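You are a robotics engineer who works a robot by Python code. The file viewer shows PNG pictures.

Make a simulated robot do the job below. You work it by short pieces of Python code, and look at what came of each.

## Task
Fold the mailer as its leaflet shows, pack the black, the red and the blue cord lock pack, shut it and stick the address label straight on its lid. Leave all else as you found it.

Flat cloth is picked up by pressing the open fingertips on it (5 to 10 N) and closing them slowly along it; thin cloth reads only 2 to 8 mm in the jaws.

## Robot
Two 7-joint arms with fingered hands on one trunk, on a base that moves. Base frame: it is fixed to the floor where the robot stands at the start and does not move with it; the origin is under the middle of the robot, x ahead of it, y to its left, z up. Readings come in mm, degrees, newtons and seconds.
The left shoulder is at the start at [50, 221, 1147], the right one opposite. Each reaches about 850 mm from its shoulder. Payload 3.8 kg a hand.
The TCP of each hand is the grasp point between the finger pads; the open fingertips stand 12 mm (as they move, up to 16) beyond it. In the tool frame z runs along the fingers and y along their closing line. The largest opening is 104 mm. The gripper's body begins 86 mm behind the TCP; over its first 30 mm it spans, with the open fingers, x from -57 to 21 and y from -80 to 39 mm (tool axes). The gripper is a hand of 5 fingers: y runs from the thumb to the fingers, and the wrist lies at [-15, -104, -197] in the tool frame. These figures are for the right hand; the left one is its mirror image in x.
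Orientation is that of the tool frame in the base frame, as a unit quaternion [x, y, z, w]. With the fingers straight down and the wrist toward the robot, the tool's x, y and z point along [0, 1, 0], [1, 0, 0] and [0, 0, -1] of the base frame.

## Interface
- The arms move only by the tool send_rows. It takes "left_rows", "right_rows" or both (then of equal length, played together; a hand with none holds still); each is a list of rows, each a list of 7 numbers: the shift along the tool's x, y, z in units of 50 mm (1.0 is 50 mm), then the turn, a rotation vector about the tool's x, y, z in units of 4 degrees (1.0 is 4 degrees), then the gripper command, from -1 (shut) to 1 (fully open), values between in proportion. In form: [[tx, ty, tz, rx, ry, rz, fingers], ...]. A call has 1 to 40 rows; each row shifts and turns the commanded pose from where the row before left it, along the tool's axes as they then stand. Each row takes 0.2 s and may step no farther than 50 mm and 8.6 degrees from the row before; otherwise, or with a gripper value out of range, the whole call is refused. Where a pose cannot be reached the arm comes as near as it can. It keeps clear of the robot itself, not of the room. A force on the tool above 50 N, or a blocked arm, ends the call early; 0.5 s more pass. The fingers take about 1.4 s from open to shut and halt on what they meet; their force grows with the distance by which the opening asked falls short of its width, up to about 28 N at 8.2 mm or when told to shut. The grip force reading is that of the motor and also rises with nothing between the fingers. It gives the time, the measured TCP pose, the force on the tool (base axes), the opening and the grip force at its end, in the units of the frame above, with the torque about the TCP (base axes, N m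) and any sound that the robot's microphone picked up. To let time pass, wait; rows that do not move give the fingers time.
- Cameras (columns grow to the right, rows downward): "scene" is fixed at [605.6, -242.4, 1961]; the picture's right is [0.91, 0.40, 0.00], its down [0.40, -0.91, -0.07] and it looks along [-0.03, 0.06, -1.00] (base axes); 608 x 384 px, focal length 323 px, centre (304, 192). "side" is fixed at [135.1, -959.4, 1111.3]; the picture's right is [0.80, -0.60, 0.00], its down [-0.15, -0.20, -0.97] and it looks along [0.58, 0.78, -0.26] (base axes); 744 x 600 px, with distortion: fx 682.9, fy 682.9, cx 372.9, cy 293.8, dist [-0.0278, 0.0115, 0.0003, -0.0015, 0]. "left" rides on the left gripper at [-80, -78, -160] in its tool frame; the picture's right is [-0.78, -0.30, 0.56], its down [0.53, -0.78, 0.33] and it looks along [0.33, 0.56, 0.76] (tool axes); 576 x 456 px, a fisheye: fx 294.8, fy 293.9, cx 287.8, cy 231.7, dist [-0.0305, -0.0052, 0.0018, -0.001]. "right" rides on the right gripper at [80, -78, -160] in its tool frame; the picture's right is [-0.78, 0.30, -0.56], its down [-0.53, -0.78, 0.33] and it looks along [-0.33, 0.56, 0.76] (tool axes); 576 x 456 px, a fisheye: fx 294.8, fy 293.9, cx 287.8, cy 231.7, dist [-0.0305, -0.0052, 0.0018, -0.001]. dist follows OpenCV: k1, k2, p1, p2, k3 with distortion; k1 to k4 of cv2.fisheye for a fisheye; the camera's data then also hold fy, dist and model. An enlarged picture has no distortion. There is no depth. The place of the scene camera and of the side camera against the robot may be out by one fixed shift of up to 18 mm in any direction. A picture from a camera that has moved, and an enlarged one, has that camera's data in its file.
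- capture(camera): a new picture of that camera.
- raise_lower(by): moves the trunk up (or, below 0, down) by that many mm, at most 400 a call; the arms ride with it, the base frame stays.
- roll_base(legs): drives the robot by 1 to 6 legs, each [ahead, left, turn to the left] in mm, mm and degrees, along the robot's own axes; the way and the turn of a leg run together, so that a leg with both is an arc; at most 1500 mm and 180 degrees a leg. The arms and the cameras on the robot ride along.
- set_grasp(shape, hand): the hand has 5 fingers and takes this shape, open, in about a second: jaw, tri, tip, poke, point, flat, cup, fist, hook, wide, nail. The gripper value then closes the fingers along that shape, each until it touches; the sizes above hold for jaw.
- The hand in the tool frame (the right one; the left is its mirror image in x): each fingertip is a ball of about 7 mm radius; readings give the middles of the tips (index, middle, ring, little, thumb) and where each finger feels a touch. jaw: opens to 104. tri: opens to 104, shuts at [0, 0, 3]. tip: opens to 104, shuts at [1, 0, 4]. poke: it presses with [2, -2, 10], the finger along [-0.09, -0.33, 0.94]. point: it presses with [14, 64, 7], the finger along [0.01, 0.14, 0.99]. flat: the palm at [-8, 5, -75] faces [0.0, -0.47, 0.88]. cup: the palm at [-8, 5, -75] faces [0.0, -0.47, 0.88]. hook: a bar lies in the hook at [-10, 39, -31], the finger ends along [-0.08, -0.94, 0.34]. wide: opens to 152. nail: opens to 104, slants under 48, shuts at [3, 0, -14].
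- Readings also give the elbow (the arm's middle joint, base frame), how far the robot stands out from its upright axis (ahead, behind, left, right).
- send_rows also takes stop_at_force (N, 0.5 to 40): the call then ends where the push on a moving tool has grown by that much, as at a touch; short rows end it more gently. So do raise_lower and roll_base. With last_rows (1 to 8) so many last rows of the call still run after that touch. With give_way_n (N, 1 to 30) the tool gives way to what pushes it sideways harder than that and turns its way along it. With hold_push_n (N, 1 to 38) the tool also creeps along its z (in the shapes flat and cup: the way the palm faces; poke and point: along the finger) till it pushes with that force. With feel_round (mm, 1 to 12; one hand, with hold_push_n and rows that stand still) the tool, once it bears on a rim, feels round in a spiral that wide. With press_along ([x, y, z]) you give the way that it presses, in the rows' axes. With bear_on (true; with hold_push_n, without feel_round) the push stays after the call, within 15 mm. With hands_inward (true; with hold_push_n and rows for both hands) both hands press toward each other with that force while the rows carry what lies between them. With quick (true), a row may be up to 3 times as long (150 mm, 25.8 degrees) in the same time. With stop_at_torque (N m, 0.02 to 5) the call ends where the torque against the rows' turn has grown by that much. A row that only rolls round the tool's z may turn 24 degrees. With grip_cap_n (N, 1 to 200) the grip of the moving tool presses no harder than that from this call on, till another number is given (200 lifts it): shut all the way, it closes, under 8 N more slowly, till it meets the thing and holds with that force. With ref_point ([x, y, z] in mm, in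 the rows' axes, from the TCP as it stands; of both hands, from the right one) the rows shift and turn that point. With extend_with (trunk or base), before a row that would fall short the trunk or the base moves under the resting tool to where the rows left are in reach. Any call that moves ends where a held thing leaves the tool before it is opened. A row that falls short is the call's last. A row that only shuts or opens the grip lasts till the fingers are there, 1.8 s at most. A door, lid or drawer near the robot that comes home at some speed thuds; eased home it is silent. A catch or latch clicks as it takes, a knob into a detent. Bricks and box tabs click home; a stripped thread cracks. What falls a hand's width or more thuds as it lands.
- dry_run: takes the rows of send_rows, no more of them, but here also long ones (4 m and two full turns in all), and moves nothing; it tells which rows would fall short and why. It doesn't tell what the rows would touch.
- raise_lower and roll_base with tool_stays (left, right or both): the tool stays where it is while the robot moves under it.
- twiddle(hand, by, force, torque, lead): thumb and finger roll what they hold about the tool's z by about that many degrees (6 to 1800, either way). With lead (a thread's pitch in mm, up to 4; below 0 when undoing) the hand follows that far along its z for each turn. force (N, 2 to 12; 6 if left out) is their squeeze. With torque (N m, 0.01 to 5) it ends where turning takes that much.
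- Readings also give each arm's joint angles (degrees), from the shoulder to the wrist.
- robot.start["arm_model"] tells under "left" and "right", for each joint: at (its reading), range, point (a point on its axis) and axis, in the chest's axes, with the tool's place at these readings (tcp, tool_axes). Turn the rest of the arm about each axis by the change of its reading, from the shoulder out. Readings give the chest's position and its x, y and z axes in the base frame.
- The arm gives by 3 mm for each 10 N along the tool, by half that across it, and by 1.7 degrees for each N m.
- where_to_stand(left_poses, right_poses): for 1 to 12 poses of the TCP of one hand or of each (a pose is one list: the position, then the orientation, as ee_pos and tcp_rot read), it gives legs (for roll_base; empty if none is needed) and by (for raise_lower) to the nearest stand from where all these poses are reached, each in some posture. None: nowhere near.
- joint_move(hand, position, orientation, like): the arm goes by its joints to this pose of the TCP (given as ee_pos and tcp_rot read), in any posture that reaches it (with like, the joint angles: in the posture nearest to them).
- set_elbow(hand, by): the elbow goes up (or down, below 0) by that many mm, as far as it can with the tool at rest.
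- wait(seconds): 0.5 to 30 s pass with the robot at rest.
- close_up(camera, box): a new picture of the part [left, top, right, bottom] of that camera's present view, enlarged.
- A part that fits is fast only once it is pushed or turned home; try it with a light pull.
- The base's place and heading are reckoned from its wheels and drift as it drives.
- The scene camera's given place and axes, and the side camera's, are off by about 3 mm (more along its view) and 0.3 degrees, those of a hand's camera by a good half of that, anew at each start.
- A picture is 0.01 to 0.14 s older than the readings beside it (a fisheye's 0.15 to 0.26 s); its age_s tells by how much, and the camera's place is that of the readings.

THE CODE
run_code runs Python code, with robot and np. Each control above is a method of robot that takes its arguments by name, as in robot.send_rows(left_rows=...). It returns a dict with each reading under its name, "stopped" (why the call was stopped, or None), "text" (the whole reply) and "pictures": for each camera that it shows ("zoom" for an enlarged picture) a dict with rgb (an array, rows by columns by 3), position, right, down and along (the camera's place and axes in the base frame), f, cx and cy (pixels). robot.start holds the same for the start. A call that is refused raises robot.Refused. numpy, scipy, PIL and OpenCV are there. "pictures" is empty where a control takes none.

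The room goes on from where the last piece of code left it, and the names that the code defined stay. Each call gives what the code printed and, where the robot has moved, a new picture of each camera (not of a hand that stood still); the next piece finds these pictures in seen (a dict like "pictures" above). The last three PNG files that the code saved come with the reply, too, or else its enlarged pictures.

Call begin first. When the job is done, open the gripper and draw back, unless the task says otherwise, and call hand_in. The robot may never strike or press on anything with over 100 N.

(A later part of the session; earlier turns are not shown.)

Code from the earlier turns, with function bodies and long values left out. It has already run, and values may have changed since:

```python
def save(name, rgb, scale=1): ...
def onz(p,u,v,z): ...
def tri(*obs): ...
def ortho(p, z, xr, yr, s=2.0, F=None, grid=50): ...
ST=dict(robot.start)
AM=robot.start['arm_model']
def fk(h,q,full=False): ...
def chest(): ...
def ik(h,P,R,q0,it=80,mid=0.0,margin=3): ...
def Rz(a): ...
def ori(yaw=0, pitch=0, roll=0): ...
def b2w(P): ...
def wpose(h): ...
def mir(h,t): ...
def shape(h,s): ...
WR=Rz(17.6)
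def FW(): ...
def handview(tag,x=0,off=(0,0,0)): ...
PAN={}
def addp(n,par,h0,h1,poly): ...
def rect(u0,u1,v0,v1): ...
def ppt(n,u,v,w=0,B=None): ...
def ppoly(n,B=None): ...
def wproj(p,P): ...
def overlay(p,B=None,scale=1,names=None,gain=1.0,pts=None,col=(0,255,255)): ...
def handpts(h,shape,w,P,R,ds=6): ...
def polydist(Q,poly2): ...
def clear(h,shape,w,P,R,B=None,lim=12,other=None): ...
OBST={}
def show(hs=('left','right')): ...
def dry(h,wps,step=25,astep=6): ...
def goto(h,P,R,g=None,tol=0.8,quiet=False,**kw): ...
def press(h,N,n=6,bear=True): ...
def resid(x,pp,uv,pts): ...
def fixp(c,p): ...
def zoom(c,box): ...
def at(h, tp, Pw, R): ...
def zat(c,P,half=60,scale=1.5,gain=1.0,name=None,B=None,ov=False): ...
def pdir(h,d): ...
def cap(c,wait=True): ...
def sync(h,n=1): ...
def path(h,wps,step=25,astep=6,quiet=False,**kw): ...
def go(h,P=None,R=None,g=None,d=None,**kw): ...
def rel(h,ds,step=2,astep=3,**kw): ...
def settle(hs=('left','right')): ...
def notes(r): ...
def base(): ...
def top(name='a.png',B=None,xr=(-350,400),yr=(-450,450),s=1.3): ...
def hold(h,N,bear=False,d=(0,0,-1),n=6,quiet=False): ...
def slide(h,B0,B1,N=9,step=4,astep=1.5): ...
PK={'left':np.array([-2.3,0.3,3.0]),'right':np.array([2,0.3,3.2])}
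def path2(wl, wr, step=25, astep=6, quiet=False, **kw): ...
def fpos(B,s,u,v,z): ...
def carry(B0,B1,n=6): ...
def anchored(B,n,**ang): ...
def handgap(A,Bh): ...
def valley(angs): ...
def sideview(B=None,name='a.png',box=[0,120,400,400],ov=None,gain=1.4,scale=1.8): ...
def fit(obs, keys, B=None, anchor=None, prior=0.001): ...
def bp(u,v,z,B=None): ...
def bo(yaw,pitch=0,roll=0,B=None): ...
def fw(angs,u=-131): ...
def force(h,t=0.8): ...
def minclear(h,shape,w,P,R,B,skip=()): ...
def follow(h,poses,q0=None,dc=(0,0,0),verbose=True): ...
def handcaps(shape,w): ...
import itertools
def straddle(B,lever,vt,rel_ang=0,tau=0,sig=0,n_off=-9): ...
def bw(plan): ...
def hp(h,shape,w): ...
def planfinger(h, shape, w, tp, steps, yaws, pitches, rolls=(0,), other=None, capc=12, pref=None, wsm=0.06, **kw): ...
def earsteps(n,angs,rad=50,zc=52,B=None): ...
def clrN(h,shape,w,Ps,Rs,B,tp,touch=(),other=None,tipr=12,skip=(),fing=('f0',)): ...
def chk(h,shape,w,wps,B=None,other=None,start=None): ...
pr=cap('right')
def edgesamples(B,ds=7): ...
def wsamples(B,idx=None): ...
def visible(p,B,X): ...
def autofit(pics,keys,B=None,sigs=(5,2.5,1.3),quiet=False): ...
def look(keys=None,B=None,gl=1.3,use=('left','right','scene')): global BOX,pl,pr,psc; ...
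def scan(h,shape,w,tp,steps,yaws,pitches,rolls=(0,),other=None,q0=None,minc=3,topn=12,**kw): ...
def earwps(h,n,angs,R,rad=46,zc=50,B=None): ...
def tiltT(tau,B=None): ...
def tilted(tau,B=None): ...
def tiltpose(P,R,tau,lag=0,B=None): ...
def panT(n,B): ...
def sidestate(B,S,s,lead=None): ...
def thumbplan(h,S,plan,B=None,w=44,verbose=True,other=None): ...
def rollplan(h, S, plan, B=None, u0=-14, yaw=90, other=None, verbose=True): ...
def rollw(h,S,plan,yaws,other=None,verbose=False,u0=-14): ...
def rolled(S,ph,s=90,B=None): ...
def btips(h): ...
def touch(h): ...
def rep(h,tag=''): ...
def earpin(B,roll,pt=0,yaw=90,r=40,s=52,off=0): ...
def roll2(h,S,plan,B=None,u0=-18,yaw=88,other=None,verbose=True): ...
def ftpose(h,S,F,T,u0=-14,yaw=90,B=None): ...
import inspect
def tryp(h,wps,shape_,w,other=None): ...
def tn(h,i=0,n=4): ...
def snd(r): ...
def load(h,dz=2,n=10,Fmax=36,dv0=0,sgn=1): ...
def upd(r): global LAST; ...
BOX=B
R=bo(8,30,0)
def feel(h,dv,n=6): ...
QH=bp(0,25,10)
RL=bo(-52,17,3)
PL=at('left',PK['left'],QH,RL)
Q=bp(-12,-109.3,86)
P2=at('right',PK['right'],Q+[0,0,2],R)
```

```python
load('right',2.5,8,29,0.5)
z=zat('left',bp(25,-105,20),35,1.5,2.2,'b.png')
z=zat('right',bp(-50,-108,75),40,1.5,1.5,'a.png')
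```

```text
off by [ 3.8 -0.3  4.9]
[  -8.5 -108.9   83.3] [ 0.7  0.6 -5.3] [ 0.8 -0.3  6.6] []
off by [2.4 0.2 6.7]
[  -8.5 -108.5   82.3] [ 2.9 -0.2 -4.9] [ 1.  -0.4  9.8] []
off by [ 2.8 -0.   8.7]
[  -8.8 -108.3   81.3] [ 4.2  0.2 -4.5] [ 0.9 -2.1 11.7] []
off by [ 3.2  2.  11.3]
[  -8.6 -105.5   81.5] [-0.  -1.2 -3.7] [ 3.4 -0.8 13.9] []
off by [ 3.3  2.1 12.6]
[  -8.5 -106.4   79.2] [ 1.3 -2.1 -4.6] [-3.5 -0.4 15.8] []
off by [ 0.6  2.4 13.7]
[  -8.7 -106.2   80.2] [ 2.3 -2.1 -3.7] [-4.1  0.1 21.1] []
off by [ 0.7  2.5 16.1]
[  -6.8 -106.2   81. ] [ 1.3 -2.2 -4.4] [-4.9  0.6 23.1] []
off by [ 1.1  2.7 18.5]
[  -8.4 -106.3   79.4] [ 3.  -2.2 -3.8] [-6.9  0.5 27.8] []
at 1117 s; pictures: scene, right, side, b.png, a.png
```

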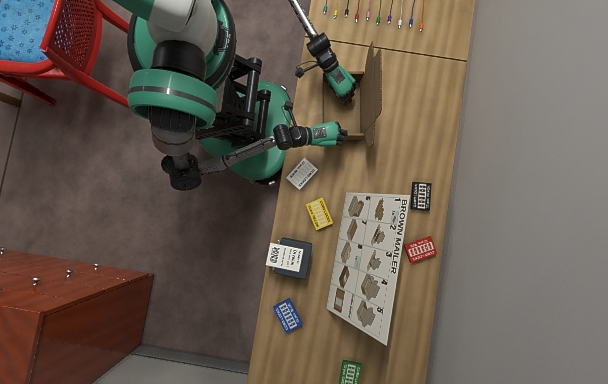

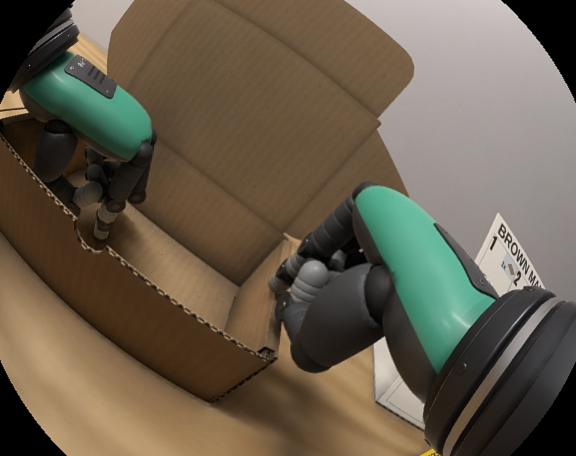

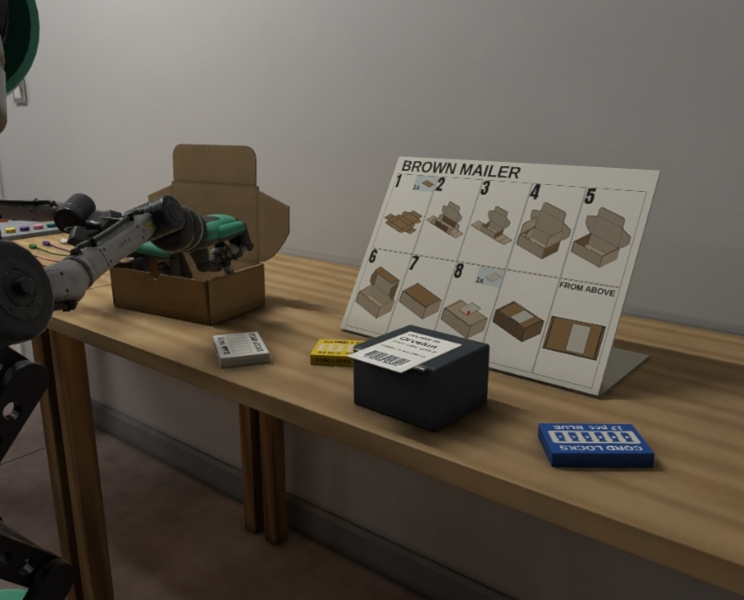

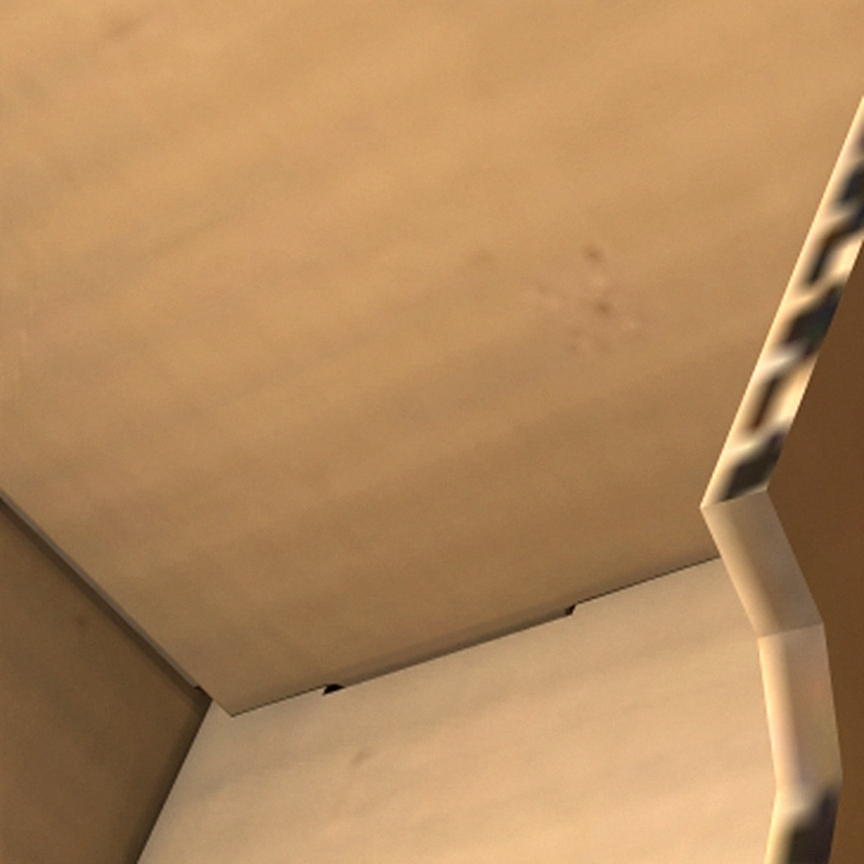

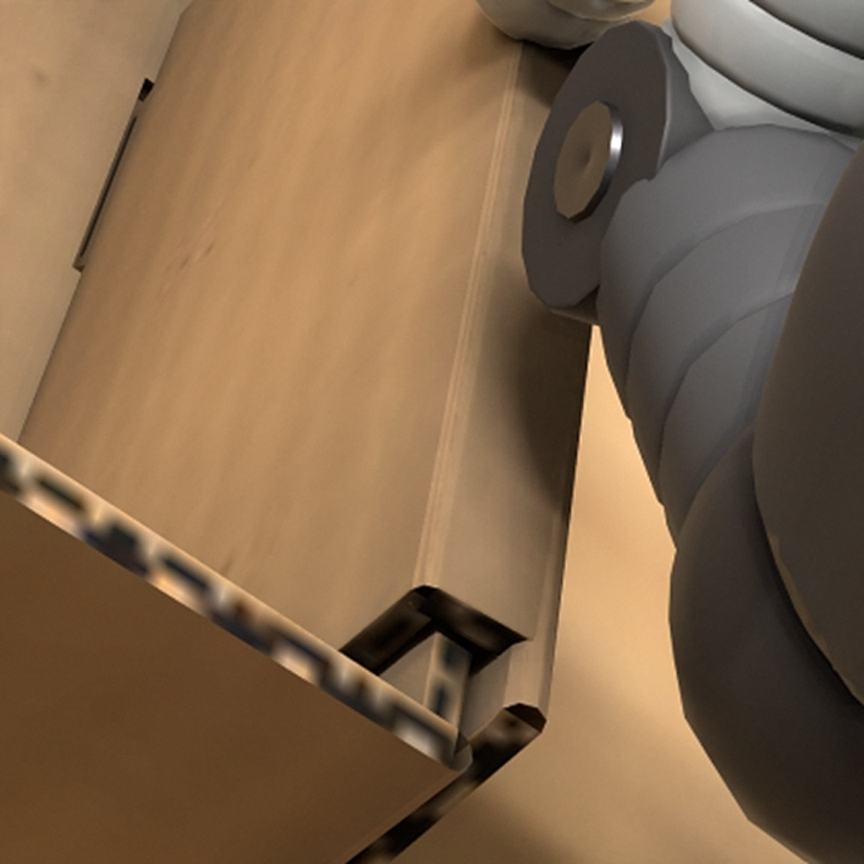

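```python
rel('right',[[0,0,22]],step=2.5,quiet=True); rel('right',[[0,0,22]],step=6,quiet=True); settle(('right',))
rel('left',[[0,0,12]],step=3,quiet=True); rel('left',[[0,0,110]],step=15,quiet=True); settle()
BOX.update(spineR=86,inR=94)
look(['x','y','th','back','front','lid'])
z=zat('left',bp(0,-105,25),45,1.5,2.2,'b.png')
z=zat('right',bp(0,105,25),45,1.5,2.5,'a.png')
show('left'); show('right')
```

```text
off by [ 0.3  0.1 -7.5]
off by [ 1.6  0.5 -6.7]
{'x': -58.5, 'y': 8.3, 'th': 5.7, 'back': 87.1, 'front': 87.2, 'lid': 0.2}
L P [-53.8  39.  125.2] ypr [-45.9  16.9   3. ] F [-0.3 -0.3 -0.4] w 0.0 idx [-54.6  35.6 122.2] th [-70.3  44.  163.3] el [-339  432  238] q [ 35  40 -53 119  32 -50  18] 
R P [ -57.9 -104.3  108.2] ypr [13.8 29.9  0.2] F [1.  0.7 0.3] w 0.0 idx [ -58.1 -101.6  104.1] th [ -81.4 -104.1  142.2] el [-525 -310  173] q [-12  28 -15 130   0 -40  23]
at 1126 s; pictures: scene, right, left, side, c.png, b.png, a.png
```

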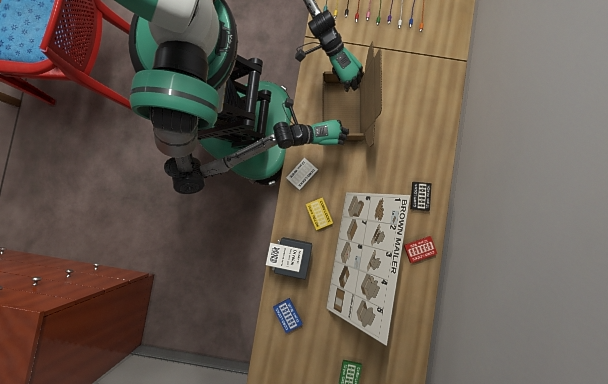

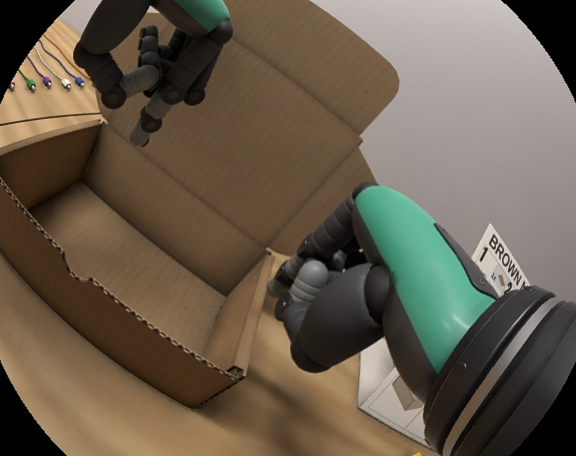

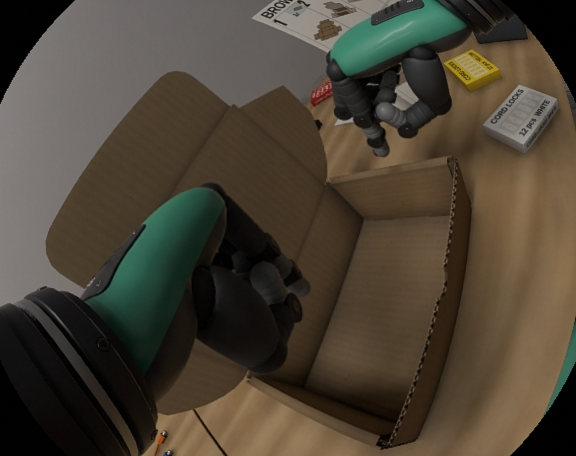

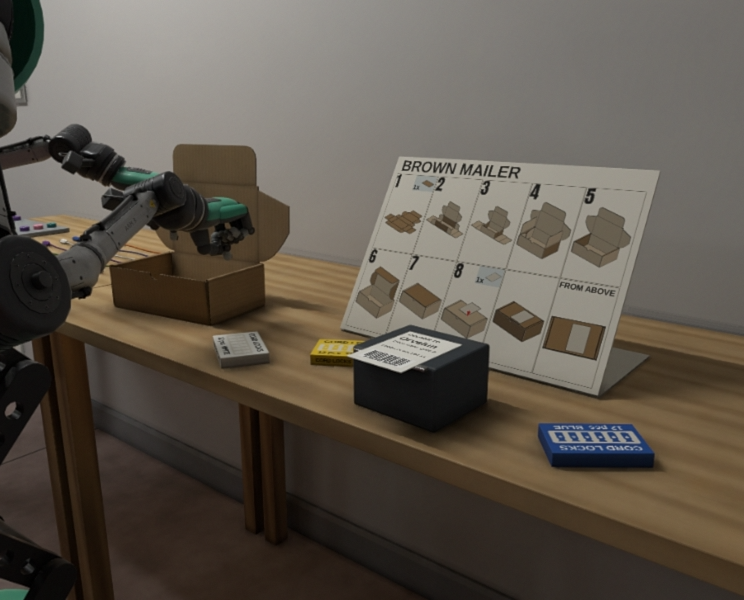

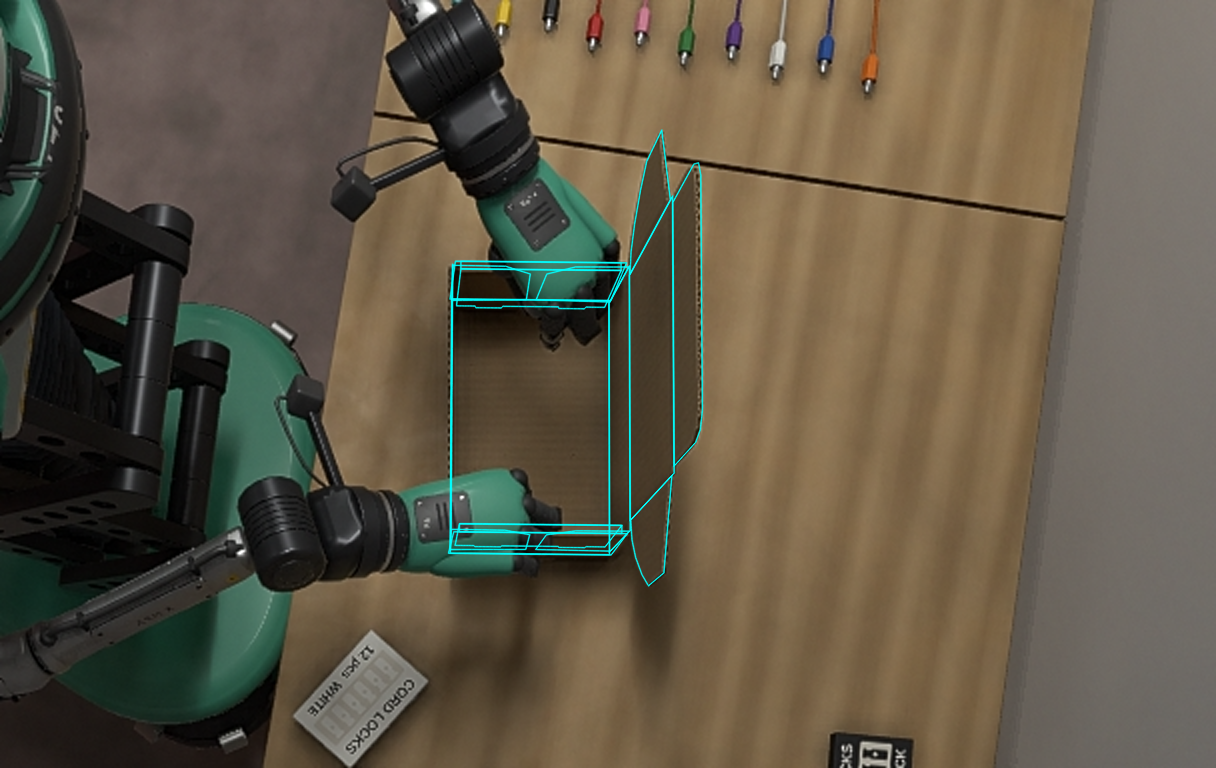

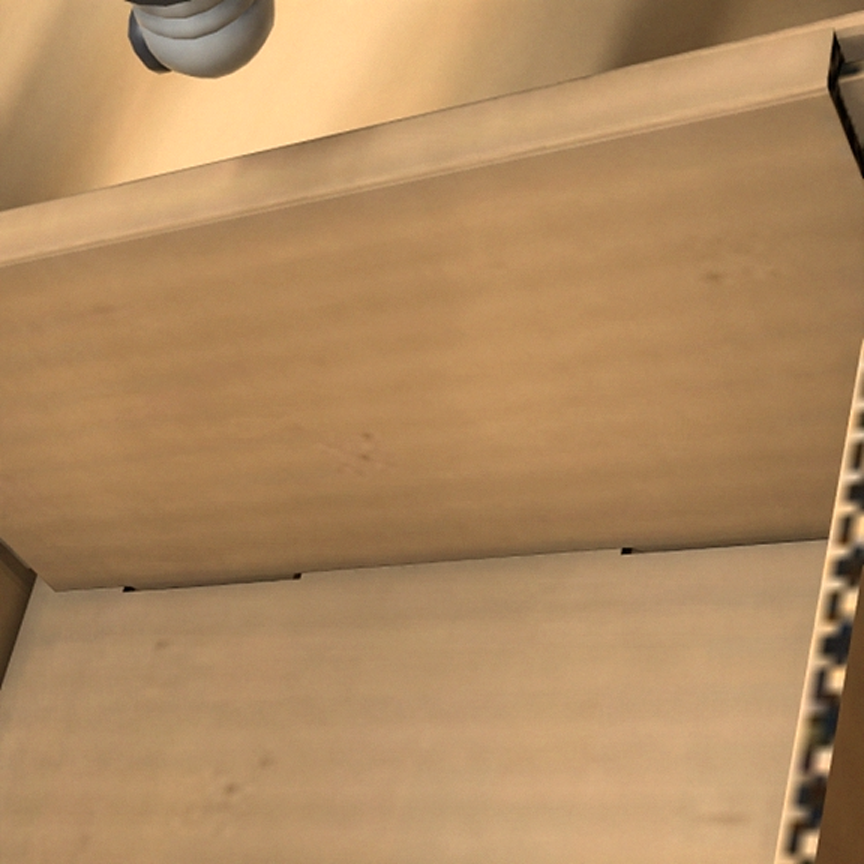

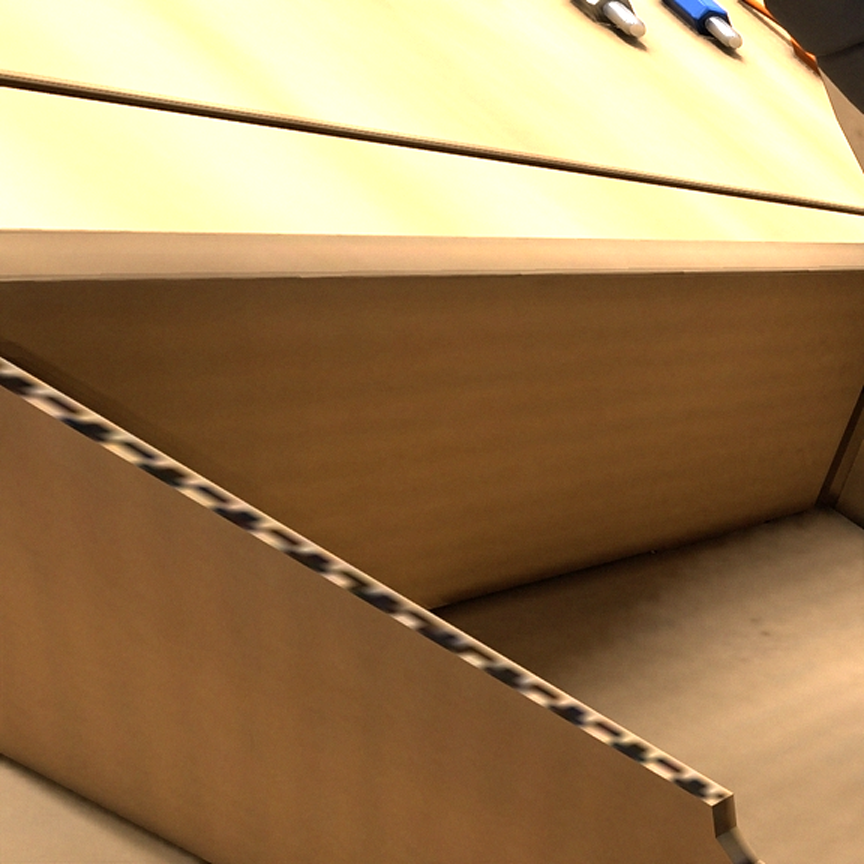

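```python
for nm,P in (('a.png',(260,-278,18)),('b.png',(300,-475,18)),('c.png',(-170,-760,18))):
    z=zat('scene',np.array(P,float),34,1.5,1.3)
    im=ortho(z,18,(P[0]-90,P[0]+90),(P[1]-90,P[1]+90),4.5,F=FW()); save(nm,im)
```

```text
at 1126 s; pictures: a.png, b.png, c.png
```

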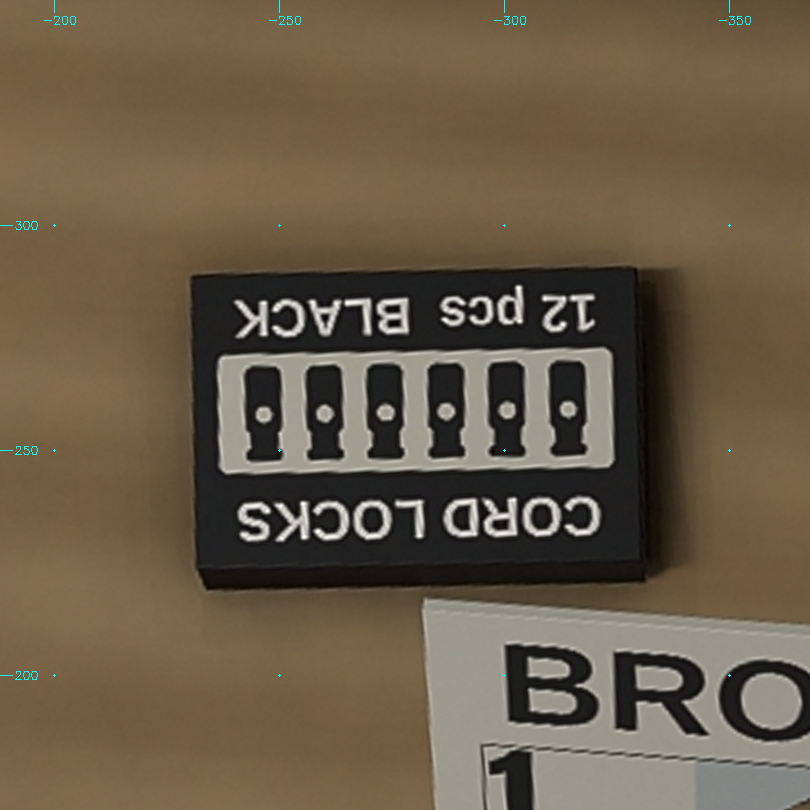

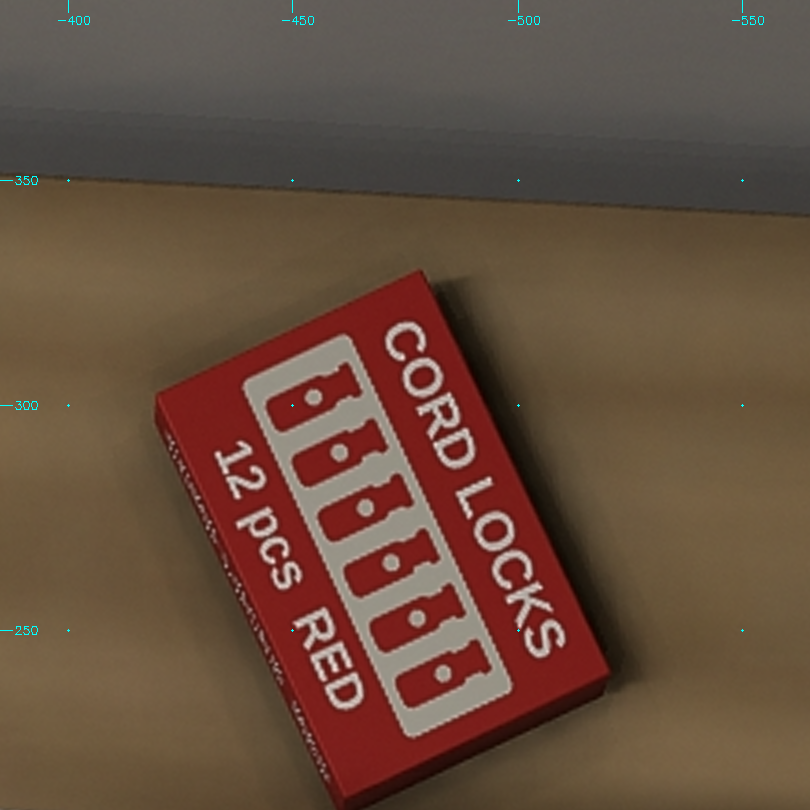

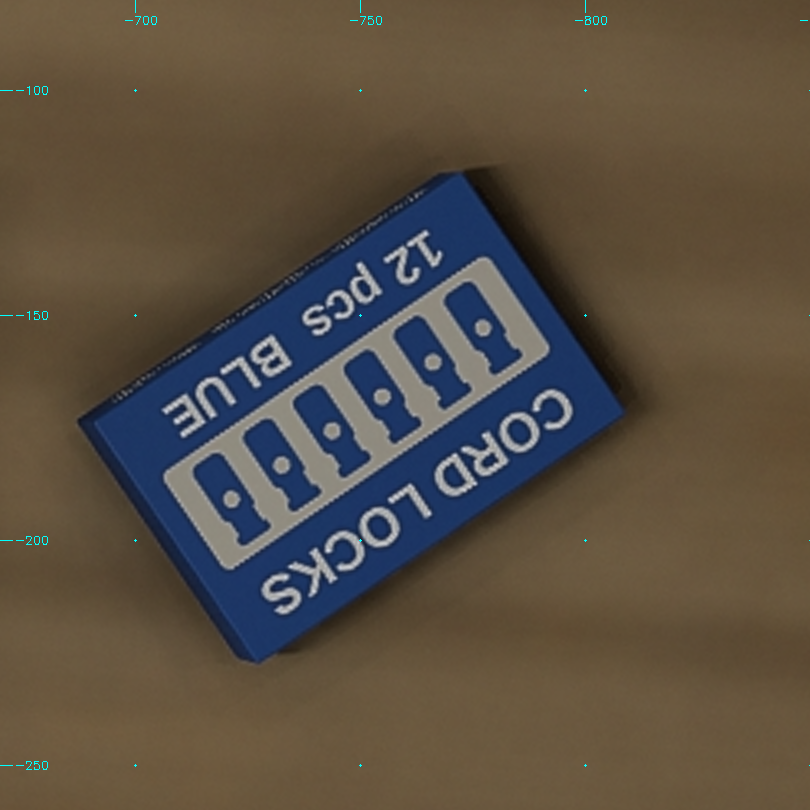

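```python
PACK={'black':dict(c=np.array([257.1,-280.6]),a=91.0),'red':dict(c=np.array([271.7,-470.3]),a=25.1),'blue':dict(c=np.array([-172.8,-750.3]),a=-55.5)}
sc=cap('scene'); sd=cap('side')
z=zoom('scene',[0,0,384,384]); save('a.png',overlay(z,None,1.6,[],1.3))
im=ortho(sc,-780,(-1700,500),(-1500,900),0.42,F=FW(),grid=200); save('b.png',im)
print(AM['right']); print(ST['chest position'],ST['chest axes'],ST['trunk travel left (down, up)'], base())
```

```text
{'at': [-22.99, 36.63, 59.11, 129.9, 65.6, -88.47, -8.38], 'range': [[-66.0, 170.0], [-23.0, 147.0], [-147.0, 147.0], [2.0, 144.0], [-164.0, 164.0], [-115.0, 115.0], [-172.0, 172.0]], 'point': [[39.8, -152.0, 0.2], [39.8, -221.1, 0.2], [12.3, -273.3, -64.5], [-31.8, -415.7, -207.5], [49.1, -457.6, -147.6], [209.0, -490.0, 4.5], [247.9, -490.1, -34.3]], 'axis': [[0.0, -1.0, 0.0], [-0.9206, 0.0, 0.3905], [-0.3133, -0.5967, -0.7388], [-0.6704, -0.412, 0.6171], [0.717, -0.1456, 0.6817], [-0.103, -0.9893, -0.103], [0.7083, -0.0003, -0.7059]], 'slides': [False, False, False, False, False, False, False], 'tcp': [340.2, -475.1, -176.1], 'tool_axes': [[0.0002, 1.0, -0.0002], [0.99, -0.0001, 0.1408], [0.1408, -0.0003, -0.99]]}
[109.5, 65.8, 1215.5] [[0.9525, 0.2944, -0.0772], [-0.2953, 0.9554, 0.0], [0.0738, 0.0228, 0.997]] [-287.0, 170.0] (array([-508.5,   39.7]), -0.5, array([-518.,   38.,  435.]))
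at 1126 s; pictures: a.png, b.png
```

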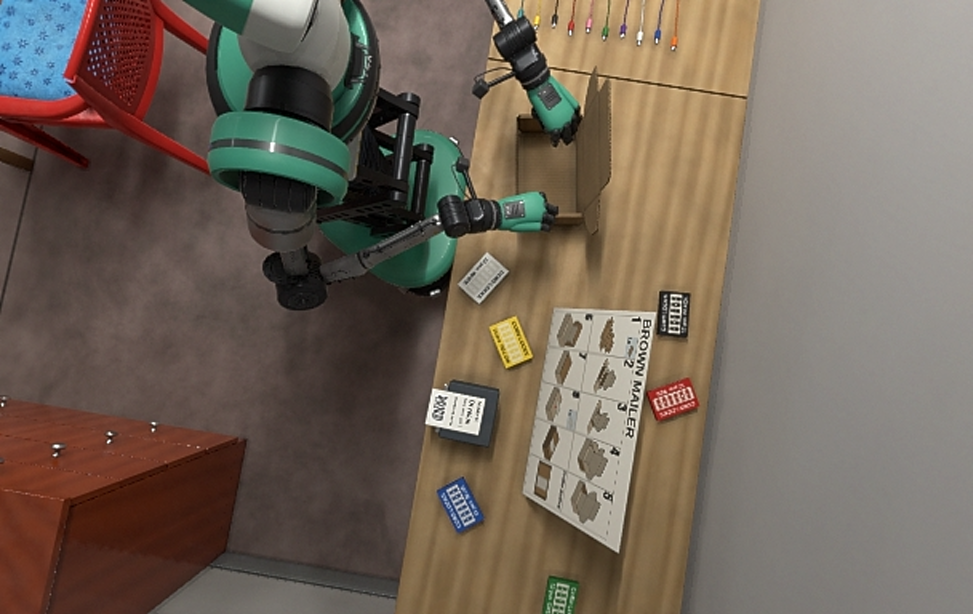

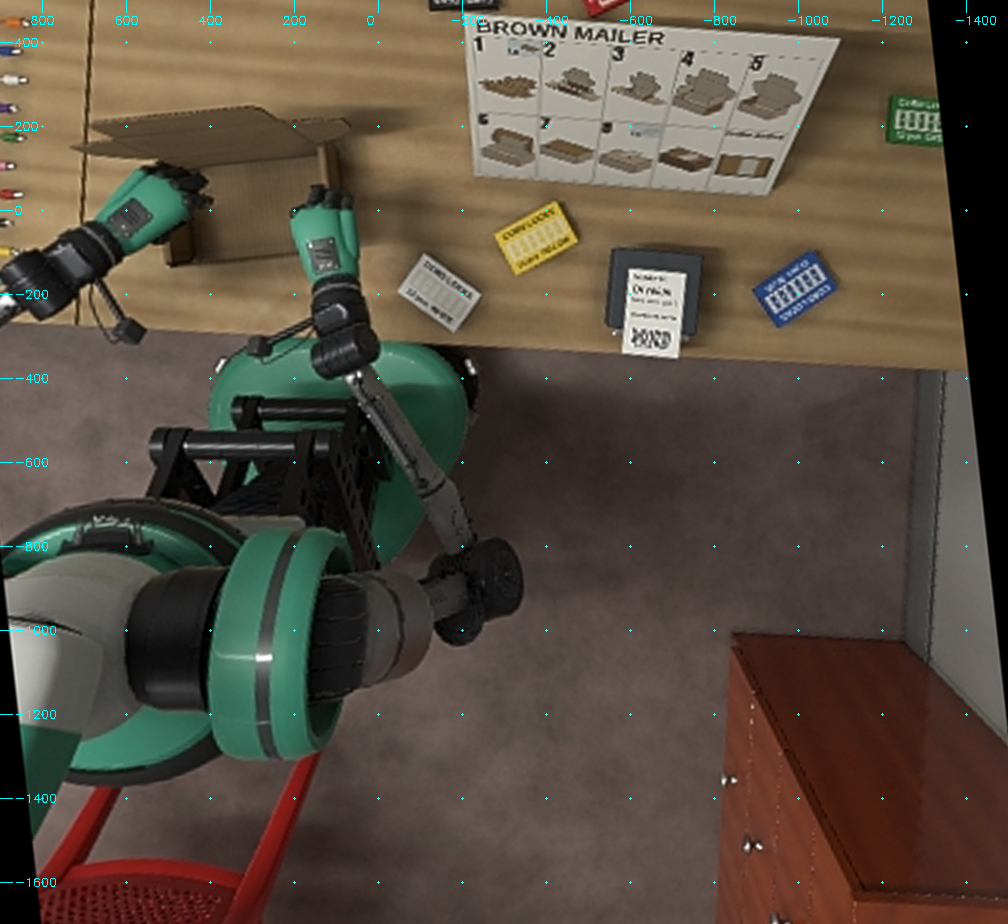

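```python
z1=zoom('side',[0,250,200,600]); save('a.png',overlay(z1,None,1.4,[],1.8))
z2=zoom('scene',[190,40,310,200]); save('b.png',overlay(z2,None,1.6,[],1.6))
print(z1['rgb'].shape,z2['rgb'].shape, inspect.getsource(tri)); print(ST['stands out'])
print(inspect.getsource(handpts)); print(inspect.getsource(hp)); print(OBST)
```

```text
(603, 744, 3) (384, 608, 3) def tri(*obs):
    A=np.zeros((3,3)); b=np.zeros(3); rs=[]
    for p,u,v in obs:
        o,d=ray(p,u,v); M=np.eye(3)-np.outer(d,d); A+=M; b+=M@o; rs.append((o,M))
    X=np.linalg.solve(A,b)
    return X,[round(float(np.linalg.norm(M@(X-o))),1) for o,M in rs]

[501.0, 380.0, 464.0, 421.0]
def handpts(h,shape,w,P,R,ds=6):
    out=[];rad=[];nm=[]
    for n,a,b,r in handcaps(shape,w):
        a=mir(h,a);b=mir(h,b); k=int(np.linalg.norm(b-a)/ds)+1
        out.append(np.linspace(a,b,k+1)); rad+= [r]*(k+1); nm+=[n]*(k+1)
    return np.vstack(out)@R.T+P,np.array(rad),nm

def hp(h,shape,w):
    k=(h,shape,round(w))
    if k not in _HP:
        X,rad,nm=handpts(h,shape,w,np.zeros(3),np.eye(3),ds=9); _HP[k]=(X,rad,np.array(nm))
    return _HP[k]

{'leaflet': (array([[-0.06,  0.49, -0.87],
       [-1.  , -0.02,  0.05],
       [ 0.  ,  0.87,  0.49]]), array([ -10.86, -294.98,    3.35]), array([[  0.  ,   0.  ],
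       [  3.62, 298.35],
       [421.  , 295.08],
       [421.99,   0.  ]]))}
at 1126 s; pictures: a.png, b.png
```

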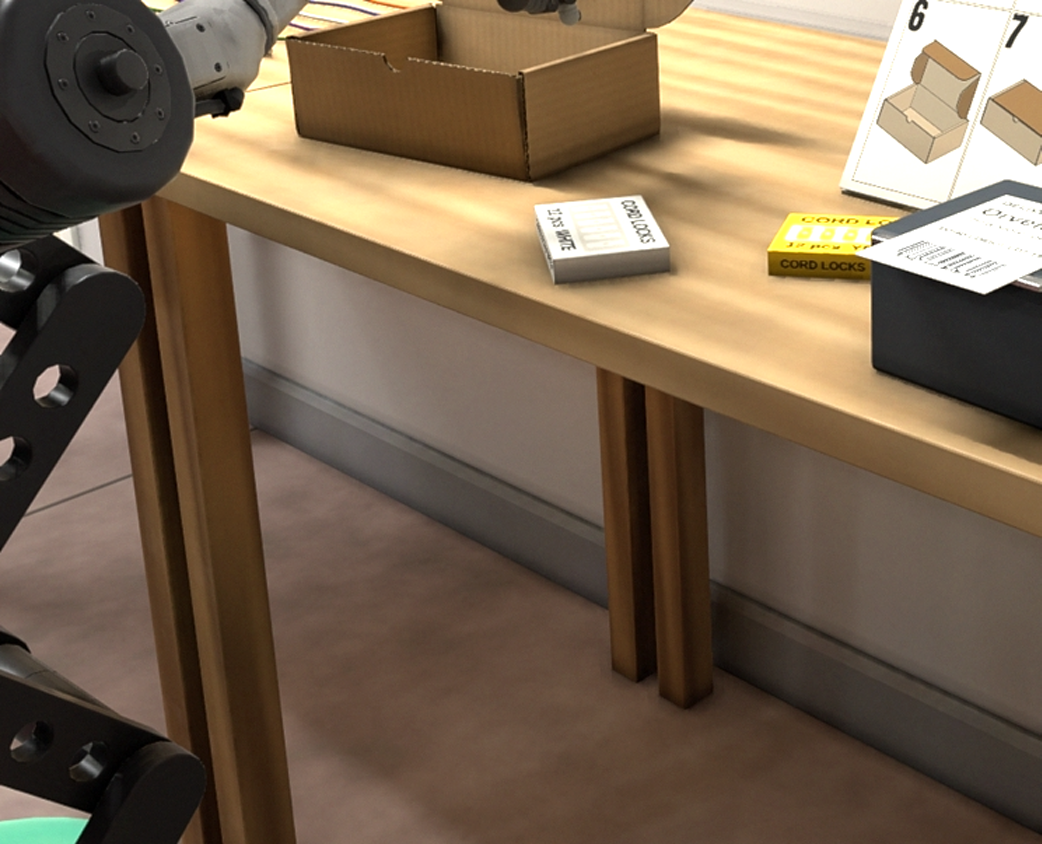

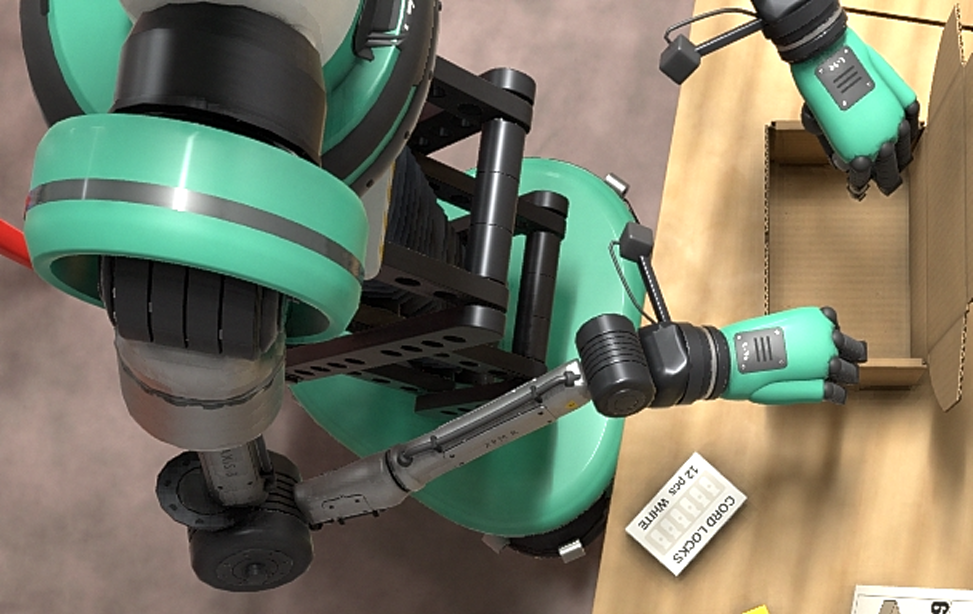

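```python
X,e=tri((z1,105/1.4,315/1.4),(z2,480/1.6,338/1.6)); print(b2w(X).round(),e)
X,e=tri((z1,165/1.4,795/1.4),(z2,522/1.6,385/1.6)); print(b2w(X).round(),e)
# wall foot (skirting) on the floor
for px in ((255,428),(600,605),(720,672),(1040,843)):
    print(b2w(onz(z1,px[0]/1.4,px[1]/1.4,0)).round())
print(b2w(onz(z1,690/1.4,708/1.4,0)).round())
```

```text
[-396.  -96.   -5.] [1.5, 1.5]
[-396.  -74. -317.] [5.4, 5.4]
[ 451. 1219. -780.]
[ 415.  432. -780.]
[ 397.  216. -780.]
[ 370. -232. -780.]
[ 327.  197. -780.]
at 1126 s; pictures: none, as the robot has not moved
```

```python
def edge_u(v): return -238+0.048*v
def chest_at(bs,dz=0):
    c,C=chest(); c=b2w(c); C=WR.T@C; b0,h0,_=base(); D=Rz(bs[2]-h0)
    return D@(c-[b0[0],b0[1],0])+[bs[0],bs[1],dz], D@C
def base_u(v,hd,gap=25):
    cs=np.array([[137,136,0],[137,-136,0],[-137,136,0],[-137,-136,0]],float)@Rz(hd).T
    return min(edge_u(v+c[1])-gap-c[0] for c in cs)
def armpts(h,q,c,C):
    p,r,pts,axs=fk(h,q,True); pts=pts@C.T+c
    X=np.vstack([np.linspace(pts[1],pts[3],8),np.linspace(pts[3],pts[5],14)]); rad=np.r_[[60]*7,72,72,60,[42]*10,45,52]
    return X,rad,pts
def envd(X,B=None):
    B=B or BOX; out={}
    Rp,t,poly=OBST['leaflet']; out['leaflet']=polydist((X-t)@Rp,poly)-4
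    out['wall']=385+0.048*(X[:,1]+232)-X[:,0]-5
    d=np.full(len(X),999.)
    for n in ('lid','tuck','dustL','dustR','front','sideL','sideR','back'):
        Rp,t=panT(n,B); d=np.minimum(d,polydist((X-t)@Rp,PAN[n]['poly'][:,:2])-2)
    out['box']=d
    out['disp']=np.linalg.norm(np.maximum(np.abs(X-[-170,-555,40])-[75,70,45],0),axis=1)
    return out
def fullclear(h,q,c,C,shape_,w,B=None,detail=False):
    X,rad,pts=armpts(h,q,c,C); p,r=fk(h,q); H0,hr,hn=hp(h,shape_,w); H=(H0@r.T+p)@C.T+c
    A=np.vstack([X,H]); rr=np.r_[rad,hr]; nm=['up']*8+['fore']*14+list(hn); best=(999,'')
    for k,d in envd(A,B).items():
        d=d-rr; i=d.argmin()
        if d[i]<best[0]: best=(round(float(d[i]),1),k+':'+nm[i])
    i=(X[:,2]-rad+np.maximum(edge_u(X[:,1])-X[:,0],0)).argmin(); d=(X[:,2]-rad+np.maximum(edge_u(X[:,1])-X[:,0],0))[i]-20
    if d<best[0]: best=(round(float(d),1),'table:'+nm[i])
    return best
rng=np.random.default_rng(0)
def iksols(h,P,R,c,C,n=10):
    lo,hi=np.array(AM[h]['range']).T; sols=[]
    sh=C@np.array(AM[h]['point'][1])+c; wr_=P+R@mir(h,np.array([-15,-104,-197.]))
    if np.linalg.norm(sh-wr_)>618: return sols
    for k in range(n):
        q0=np.array([rng.uniform(0,110),rng.uniform(10,100),rng.uniform(-110,30),70,rng.uniform(-120,120),rng.uniform(-80,20),rng.uniform(-90,90)])
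        q,ep,er=ik(h,C.T@(P-c),C.T@R,q0,it=40,margin=8)
        if ep<1 and er<1: sols.append(q)
    return sols
import time; t0=time.time()
def search(h,name,hds,vs,dzs,yaws,pitches,rolls,top=8,n=5):
    pk=PACK[name]; res=[]
    for hd,v,dz in itertools.product(hds,vs,dzs):
        bs=(base_u(v,hd),v,hd); c,C=chest_at(bs,dz)
        for y,p_,r_ in itertools.product(yaws,pitches,rolls):
            R=ori(y,p_,r_); P=np.r_[pk['c'],15.]
            for q in iksols(h,P,R,c,C,n):
                cl=fullclear(h,q,c,C,'jaw',90); res.append((cl,np.round(bs),dz,(y,p_,r_),q.round().astype(int),armpts(h,q,c,C)[2][3].round()))
    res.sort(key=lambda r:-r[0][0])
    for r in res[:top]: print(*r)
    return res
r1=search('left','red',[-90,-70],[-300,-150],[0,100],[-65],[-10,0,10],[0,-10,10]); print(time.time()-t0)
```

```text
(27.3, 'wall:f3') [-420. -300.  -90.] 100 (-65, 0, 0) [  24   90 -102   68   79   27   40] [  92. -333.  503.]
(27.3, 'wall:f3') [-420. -300.  -90.] 100 (-65, 0, 0) [  61   90 -139   68 -101  -27 -140] [  92. -332.  503.]
(27.2, 'wall:f3') [-420. -300.  -90.] 100 (-65, 0, 0) [  60   90 -138   68   79   27   40] [  92. -332.  503.]
(25.6, 'leaflet:fore') [-420. -300.  -90.] 0 (-65, 0, 0) [ 162   69  110   86  -91  -34 -139] [  82. -369.  501.]
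(25.5, 'leaflet:fore') [-420. -300.  -90.] 0 (-65, 0, 0) [ -20  111  -69   86  -90  -35 -139] [  82. -373.  500.]
(25.2, 'wall:f3') [-420. -300.  -90.] 0 (-65, -10, 0) [  58  111 -110   83  151  -17  -48] [  83. -262.  470.]
(25.0, 'wall:f3') [-413. -150.  -90.] 100 (-65, -10, 0) [ 27  76 -71  50 130 -21 -28] [  84. -226.  446.]
(24.8, 'wall:f3') [-420. -300.  -90.] 0 (-65, -10, 0) [ -4 110 -73  83  50  21  73] [  84. -348.  503.]
4.5370471477508545
at 1126 s; pictures: none, as the robot has not moved
```

```python
def bestsols(h,P,R,bs,dz,shape_='jaw',w=90,n=14,top=3,tag=''):
    c,C=chest_at(bs,dz); res=[]; lo,hi=np.array(AM[h]['range']).T
    for q in iksols(h,np.array(P,float),R,c,C,n):
        res.append((fullclear(h,q,c,C,shape_,w),q.round().astype(int),armpts(h,q,c,C)[2][3].round(),round(np.minimum(q-lo,hi-q).min())))
    res.sort(key=lambda r:-r[0][0]); print(tag,len(res))
    for r in res[:top]: print('   ',*r)
for bs in [(-420,-300,-90),(base_u(-280,-65),-280,-65)]:
    print(bs)
    bestsols('left',[257,-280,15],ori(0,-10,0),bs,100,tag='black')
    bestsols('left',[272,-470,15],ori(-65,0,0),bs,100,tag='red')
    bestsols('left',[-173,-750,15],ori(-145.5,0,0),bs,100,tag='blue-145')
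    bestsols('left',[-173,-750,15],ori(34.5,-10,0),bs,100,tag='blue34')
    bestsols('left',bp(0,0,18),bo(90,0,0),bs,100,w=75,tag='box90')
    bestsols('left',bp(0,0,18),bo(-90,-10,0),bs,100,w=75,tag='box-90')
    bestsols('left',bp(0,0,18),bo(0,-5,0),bs,100,w=75,tag='box0')
print('right arm, facing table')
r2=search('right','black',[0,20],[-60,40],[0,80],[0,-10],[-10,0,10],[0,-10,-18],top=8,n=4)
```

```text
(-420, -300, -90)
black 9
    (17.5, 'leaflet:fore') [-57  26  48  85  40 -42  52] [ -53. -116.  395.] 9
    (17.1, 'leaflet:fore') [-53  22  51  85  38 -45  47] [ -68. -120.  375.] 13
    (16.8, 'leaflet:fore') [-50  20  54  85  37 -47  43] [ -76. -124.  363.] 16
red 12
    (27.1, 'wall:f3') [  6  90 -85  68  79  27  40] [  92. -333.  504.] 57
    (27.0, 'wall:f3') [  6  90 -84  68  79  27  40] [  92. -333.  503.] 57
    (27.0, 'wall:f3') [  52   90 -130   68   79   27   40] [  92. -333.  503.] 17
blue-145 13
    (67.4, 'disp:cam') [ 54  58 -90  82 108 -24 -56] [  31. -467.  414.] 56
    (67.3, 'disp:cam') [ 51  58 -86  82 106 -25 -55] [  31. -462.  409.] 58
    (67.3, 'disp:cam') [ 10   6  14  82  39 -78 -75] [-165. -387.  247.] 29
blue34 11
    (50.2, 'disp:f3') [  24  -14   11   70  -40 -100  117] [-263. -451.  272.] 9
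    (50.2, 'disp:f3') [ 24 -14  12  70 139 100 -63] [-266. -452.  273.] 9
    (50.2, 'disp:f3') [ 24 -15  13  70 -42 -99 116] [-268. -452.  274.] 8
box90 7
    (-23.3, 'box:cam') [  -7   75 -118  107   -5  -27  -75] [  76. -296.  438.] 29
    (-23.3, 'box:cam') [-29  77 -94 107   1 -27 -85] [  77. -276.  454.] 37
    (-23.3, 'box:cam') [-43  77 -77 107   4 -27 -92] [  77. -263.  463.] 23
box-90 3
    (-5.3, 'box:wristA') [-45  56 -97  75  99  84 -14] [  26. -186.  412.] 21
    (-5.3, 'box:wristA') [ -24  -15  129   75   51 -103 -132] [-252. -176.  287.] 8
    (-5.3, 'box:wristA') [ -24  -15  129   75 -129  103   48] [-252. -176.  288.] 8
box0 5
    (13.4, 'box:f3') [ 161  127   58   94  -25  -87 -127] [  18. -237.  359.] 9
    (13.3, 'box:f3') [-57  56 -72  94 137  76  36] [  26. -169.  436.] 9
    (13.3, 'box:f3') [ -14   51 -129   94  -21  -89 -125] [  12. -247.  347.] 18
(np.float64(-460.79758889037), -280, -65)
black 13
    (19.7, 'leaflet:fore') [-18  68  -6  72  46 -41  69] [-13. -85. 416.] 48
    (19.2, 'leaflet:fore') [ 12  82 -55  72  55 -31  84] [  20. -116.  468.] 65
    (18.5, 'leaflet:fore') [ 40  83 -89  72  57 -28  88] [  26. -128.  480.] 58
red 14
    (-3.8, 'leaflet:fore') [  70   55 -134   38 -155  -23  -89] [  24. -263.  436.] 9
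    (-5.7, 'leaflet:fore') [  65   57 -122   38   10   22   98] [  23. -254.  430.] 25
    (-11.6, 'leaflet:fore') [ 54  59 -94  38 -23  23 113] [  19. -235.  415.] 36
blue-145 11
    (67.3, 'disp:cam') [ 45   1 -18  35  51 -66 -84] [-165. -407.  328.] 24
    (67.3, 'disp:cam') [ 53  11 -59  35  89 -55 -79] [-123. -408.  351.] 33
    (67.3, 'disp:cam') [  76    8 -138   35   -1   40   81] [-117. -452.  421.] 9
blue34 0
box90 9
    (-23.2, 'box:cam') [-42 -13  52 115  -6 -88 111] [-372.  -53.  320.] 10
    (-23.3, 'box:cam') [ -17   97  -75  115   48  -41 -150] [ 20. -98. 534.] 22
    (-23.3, 'box:cam') [ -58  101  -38  115   47  -36 -142] [  32. -131.  529.] 8
box-90 13
    (-4.2, 'box:wristA') [-26  91 -91  95 -98 -56 164] [ 11. -80. 513.] 8
    (-4.3, 'box:wristA') [-42  91 -74  95 -98 -57 164] [ 12. -81. 512.] 8
    (-5.3, 'box:wristA') [  24   92 -139   95   80   55  -15] [  8. -74. 517.] 8
box0 1
    (13.3, 'box:f3') [-39  89 -74 112 142  65  17] [  7. -74. 501.] 22
right arm, facing table
(42.0, 'box:fore') [-405.   40.    0.] 0 (-10, -10, -18) [ 57  -1  16  33 -34 -59   5] [-124. -183.  278.]
(41.1, 'box:fore') [-405.   40.    0.] 0 (-10, -10, -18) [ 58  -4  24  33 -41 -58   2] [-123. -174.  282.]
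(40.3, 'leaflet:fore') [-440.   40.   20.] 80 (-10, -10, -18) [  78   36 -139   34  -86   34 -135] [ -65. -224.  420.]
(39.1, 'box:fore') [-445.  -60.   20.] 0 (-10, -10, -18) [ 45   5  22  54 -32 -70   9] [-131. -221.  230.]
(38.2, 'leaflet:fore') [-405.   40.    0.] 0 (-10, -10, -18) [ 59  12 -28  33   4 -62  18] [-125. -229.  285.]
(38.1, 'leaflet:fore') [-405.   40.    0.] 0 (0, -10, -18) [ 53   0  12  40 -23 -59  -8] [-136. -189.  261.]
(37.8, 'leaflet:fore') [-405.   40.    0.] 0 (0, -10, -18) [ 53   1  11  40 -22 -59  -8] [-136. -191.  260.]
(37.7, 'leaflet:fore') [-445.  -60.   20.] 80 (-10, -10, -18) [ 49   8  21  31 -36 -54  19] [-113. -232.  329.]
at 1126 s; pictures: none, as the robot has not moved
```

```python
r2=search('right','black',[25,35,45],[-120,-60,0],[0,60],[0,-6],[-10,0],[0,-8],top=14,n=4)
```

```text
(21.6, 'leaflet:fore') [-462. -120.   45.] 60 (-6, -10, -8) [ 48   2  80  70 -41 -56 -22] [-110. -138.  286.]
(20.1, 'leaflet:fore') [-459.  -60.   45.] 60 (-6, -10, -8) [ 33  11  67  70 -22 -63 -17] [-121. -153.  249.]
(18.9, 'leaflet:fore') [-462. -120.   45.] 0 (-6, -10, -8) [ 39   5  63  79 -30 -71 -14] [-125. -168.  201.]
(17.8, 'leaflet:fore') [-456.    0.   45.] 0 (-6, -10, -8) [ 18  23  57  76  -3 -75 -10] [-126. -177.  184.]
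(16.9, 'leaflet:fore') [-451.  -60.   25.] 0 (-6, -10, -8) [ 47  -1  49  64 -34 -66 -13] [-128. -176.  231.]
(16.2, 'leaflet:fore') [-451.  -60.   25.] 60 (-6, -10, -8) [ 51  -1  62  52 -42 -53 -14] [-119. -174.  301.]
(15.2, 'leaflet:fore') [-459.  -60.   45.] 0 (0, -10, -8) [ 32  12  64  79 -17 -73 -24] [-119. -155.  190.]
(15.1, 'leaflet:fore') [-458.  -60.   35.] 60 (0, -10, -8) [ 48   3  73  62 -35 -56 -30] [-110. -142.  289.]
(14.3, 'leaflet:fore') [-456.    0.   45.] 0 (0, -10, -8) [ 22  21  61  76  -4 -75 -21] [-121. -162.  185.]
(14.3, 'leaflet:fore') [-456.    0.   45.] 60 (0, -10, -8) [ 24  19  65  67  -6 -64 -24] [-120. -152.  245.]
(13.5, 'leaflet:fore') [-448.    0.   25.] 60 (-6, -10, -8) [ 39  13  38  51 -16 -59  -8] [-129. -191.  275.]
(13.4, 'leaflet:fore') [-462. -120.   45.] 0 (0, -10, -8) [ 40   4  65  80 -28 -71 -23] [-124. -164.  203.]
(13.3, 'leaflet:fore') [-448.    0.   25.] 60 (0, -10, -8) [ 47   6  59  52 -29 -55 -27] [-114. -154.  292.]
(12.1, 'leaflet:fore') [-461. -120.   35.] 0 (-6, -10, -8) [ 41   2  49  71 -30 -70  -7] [-134. -203.  210.]
at 1126 s; pictures: none, as the robot has not moved
```

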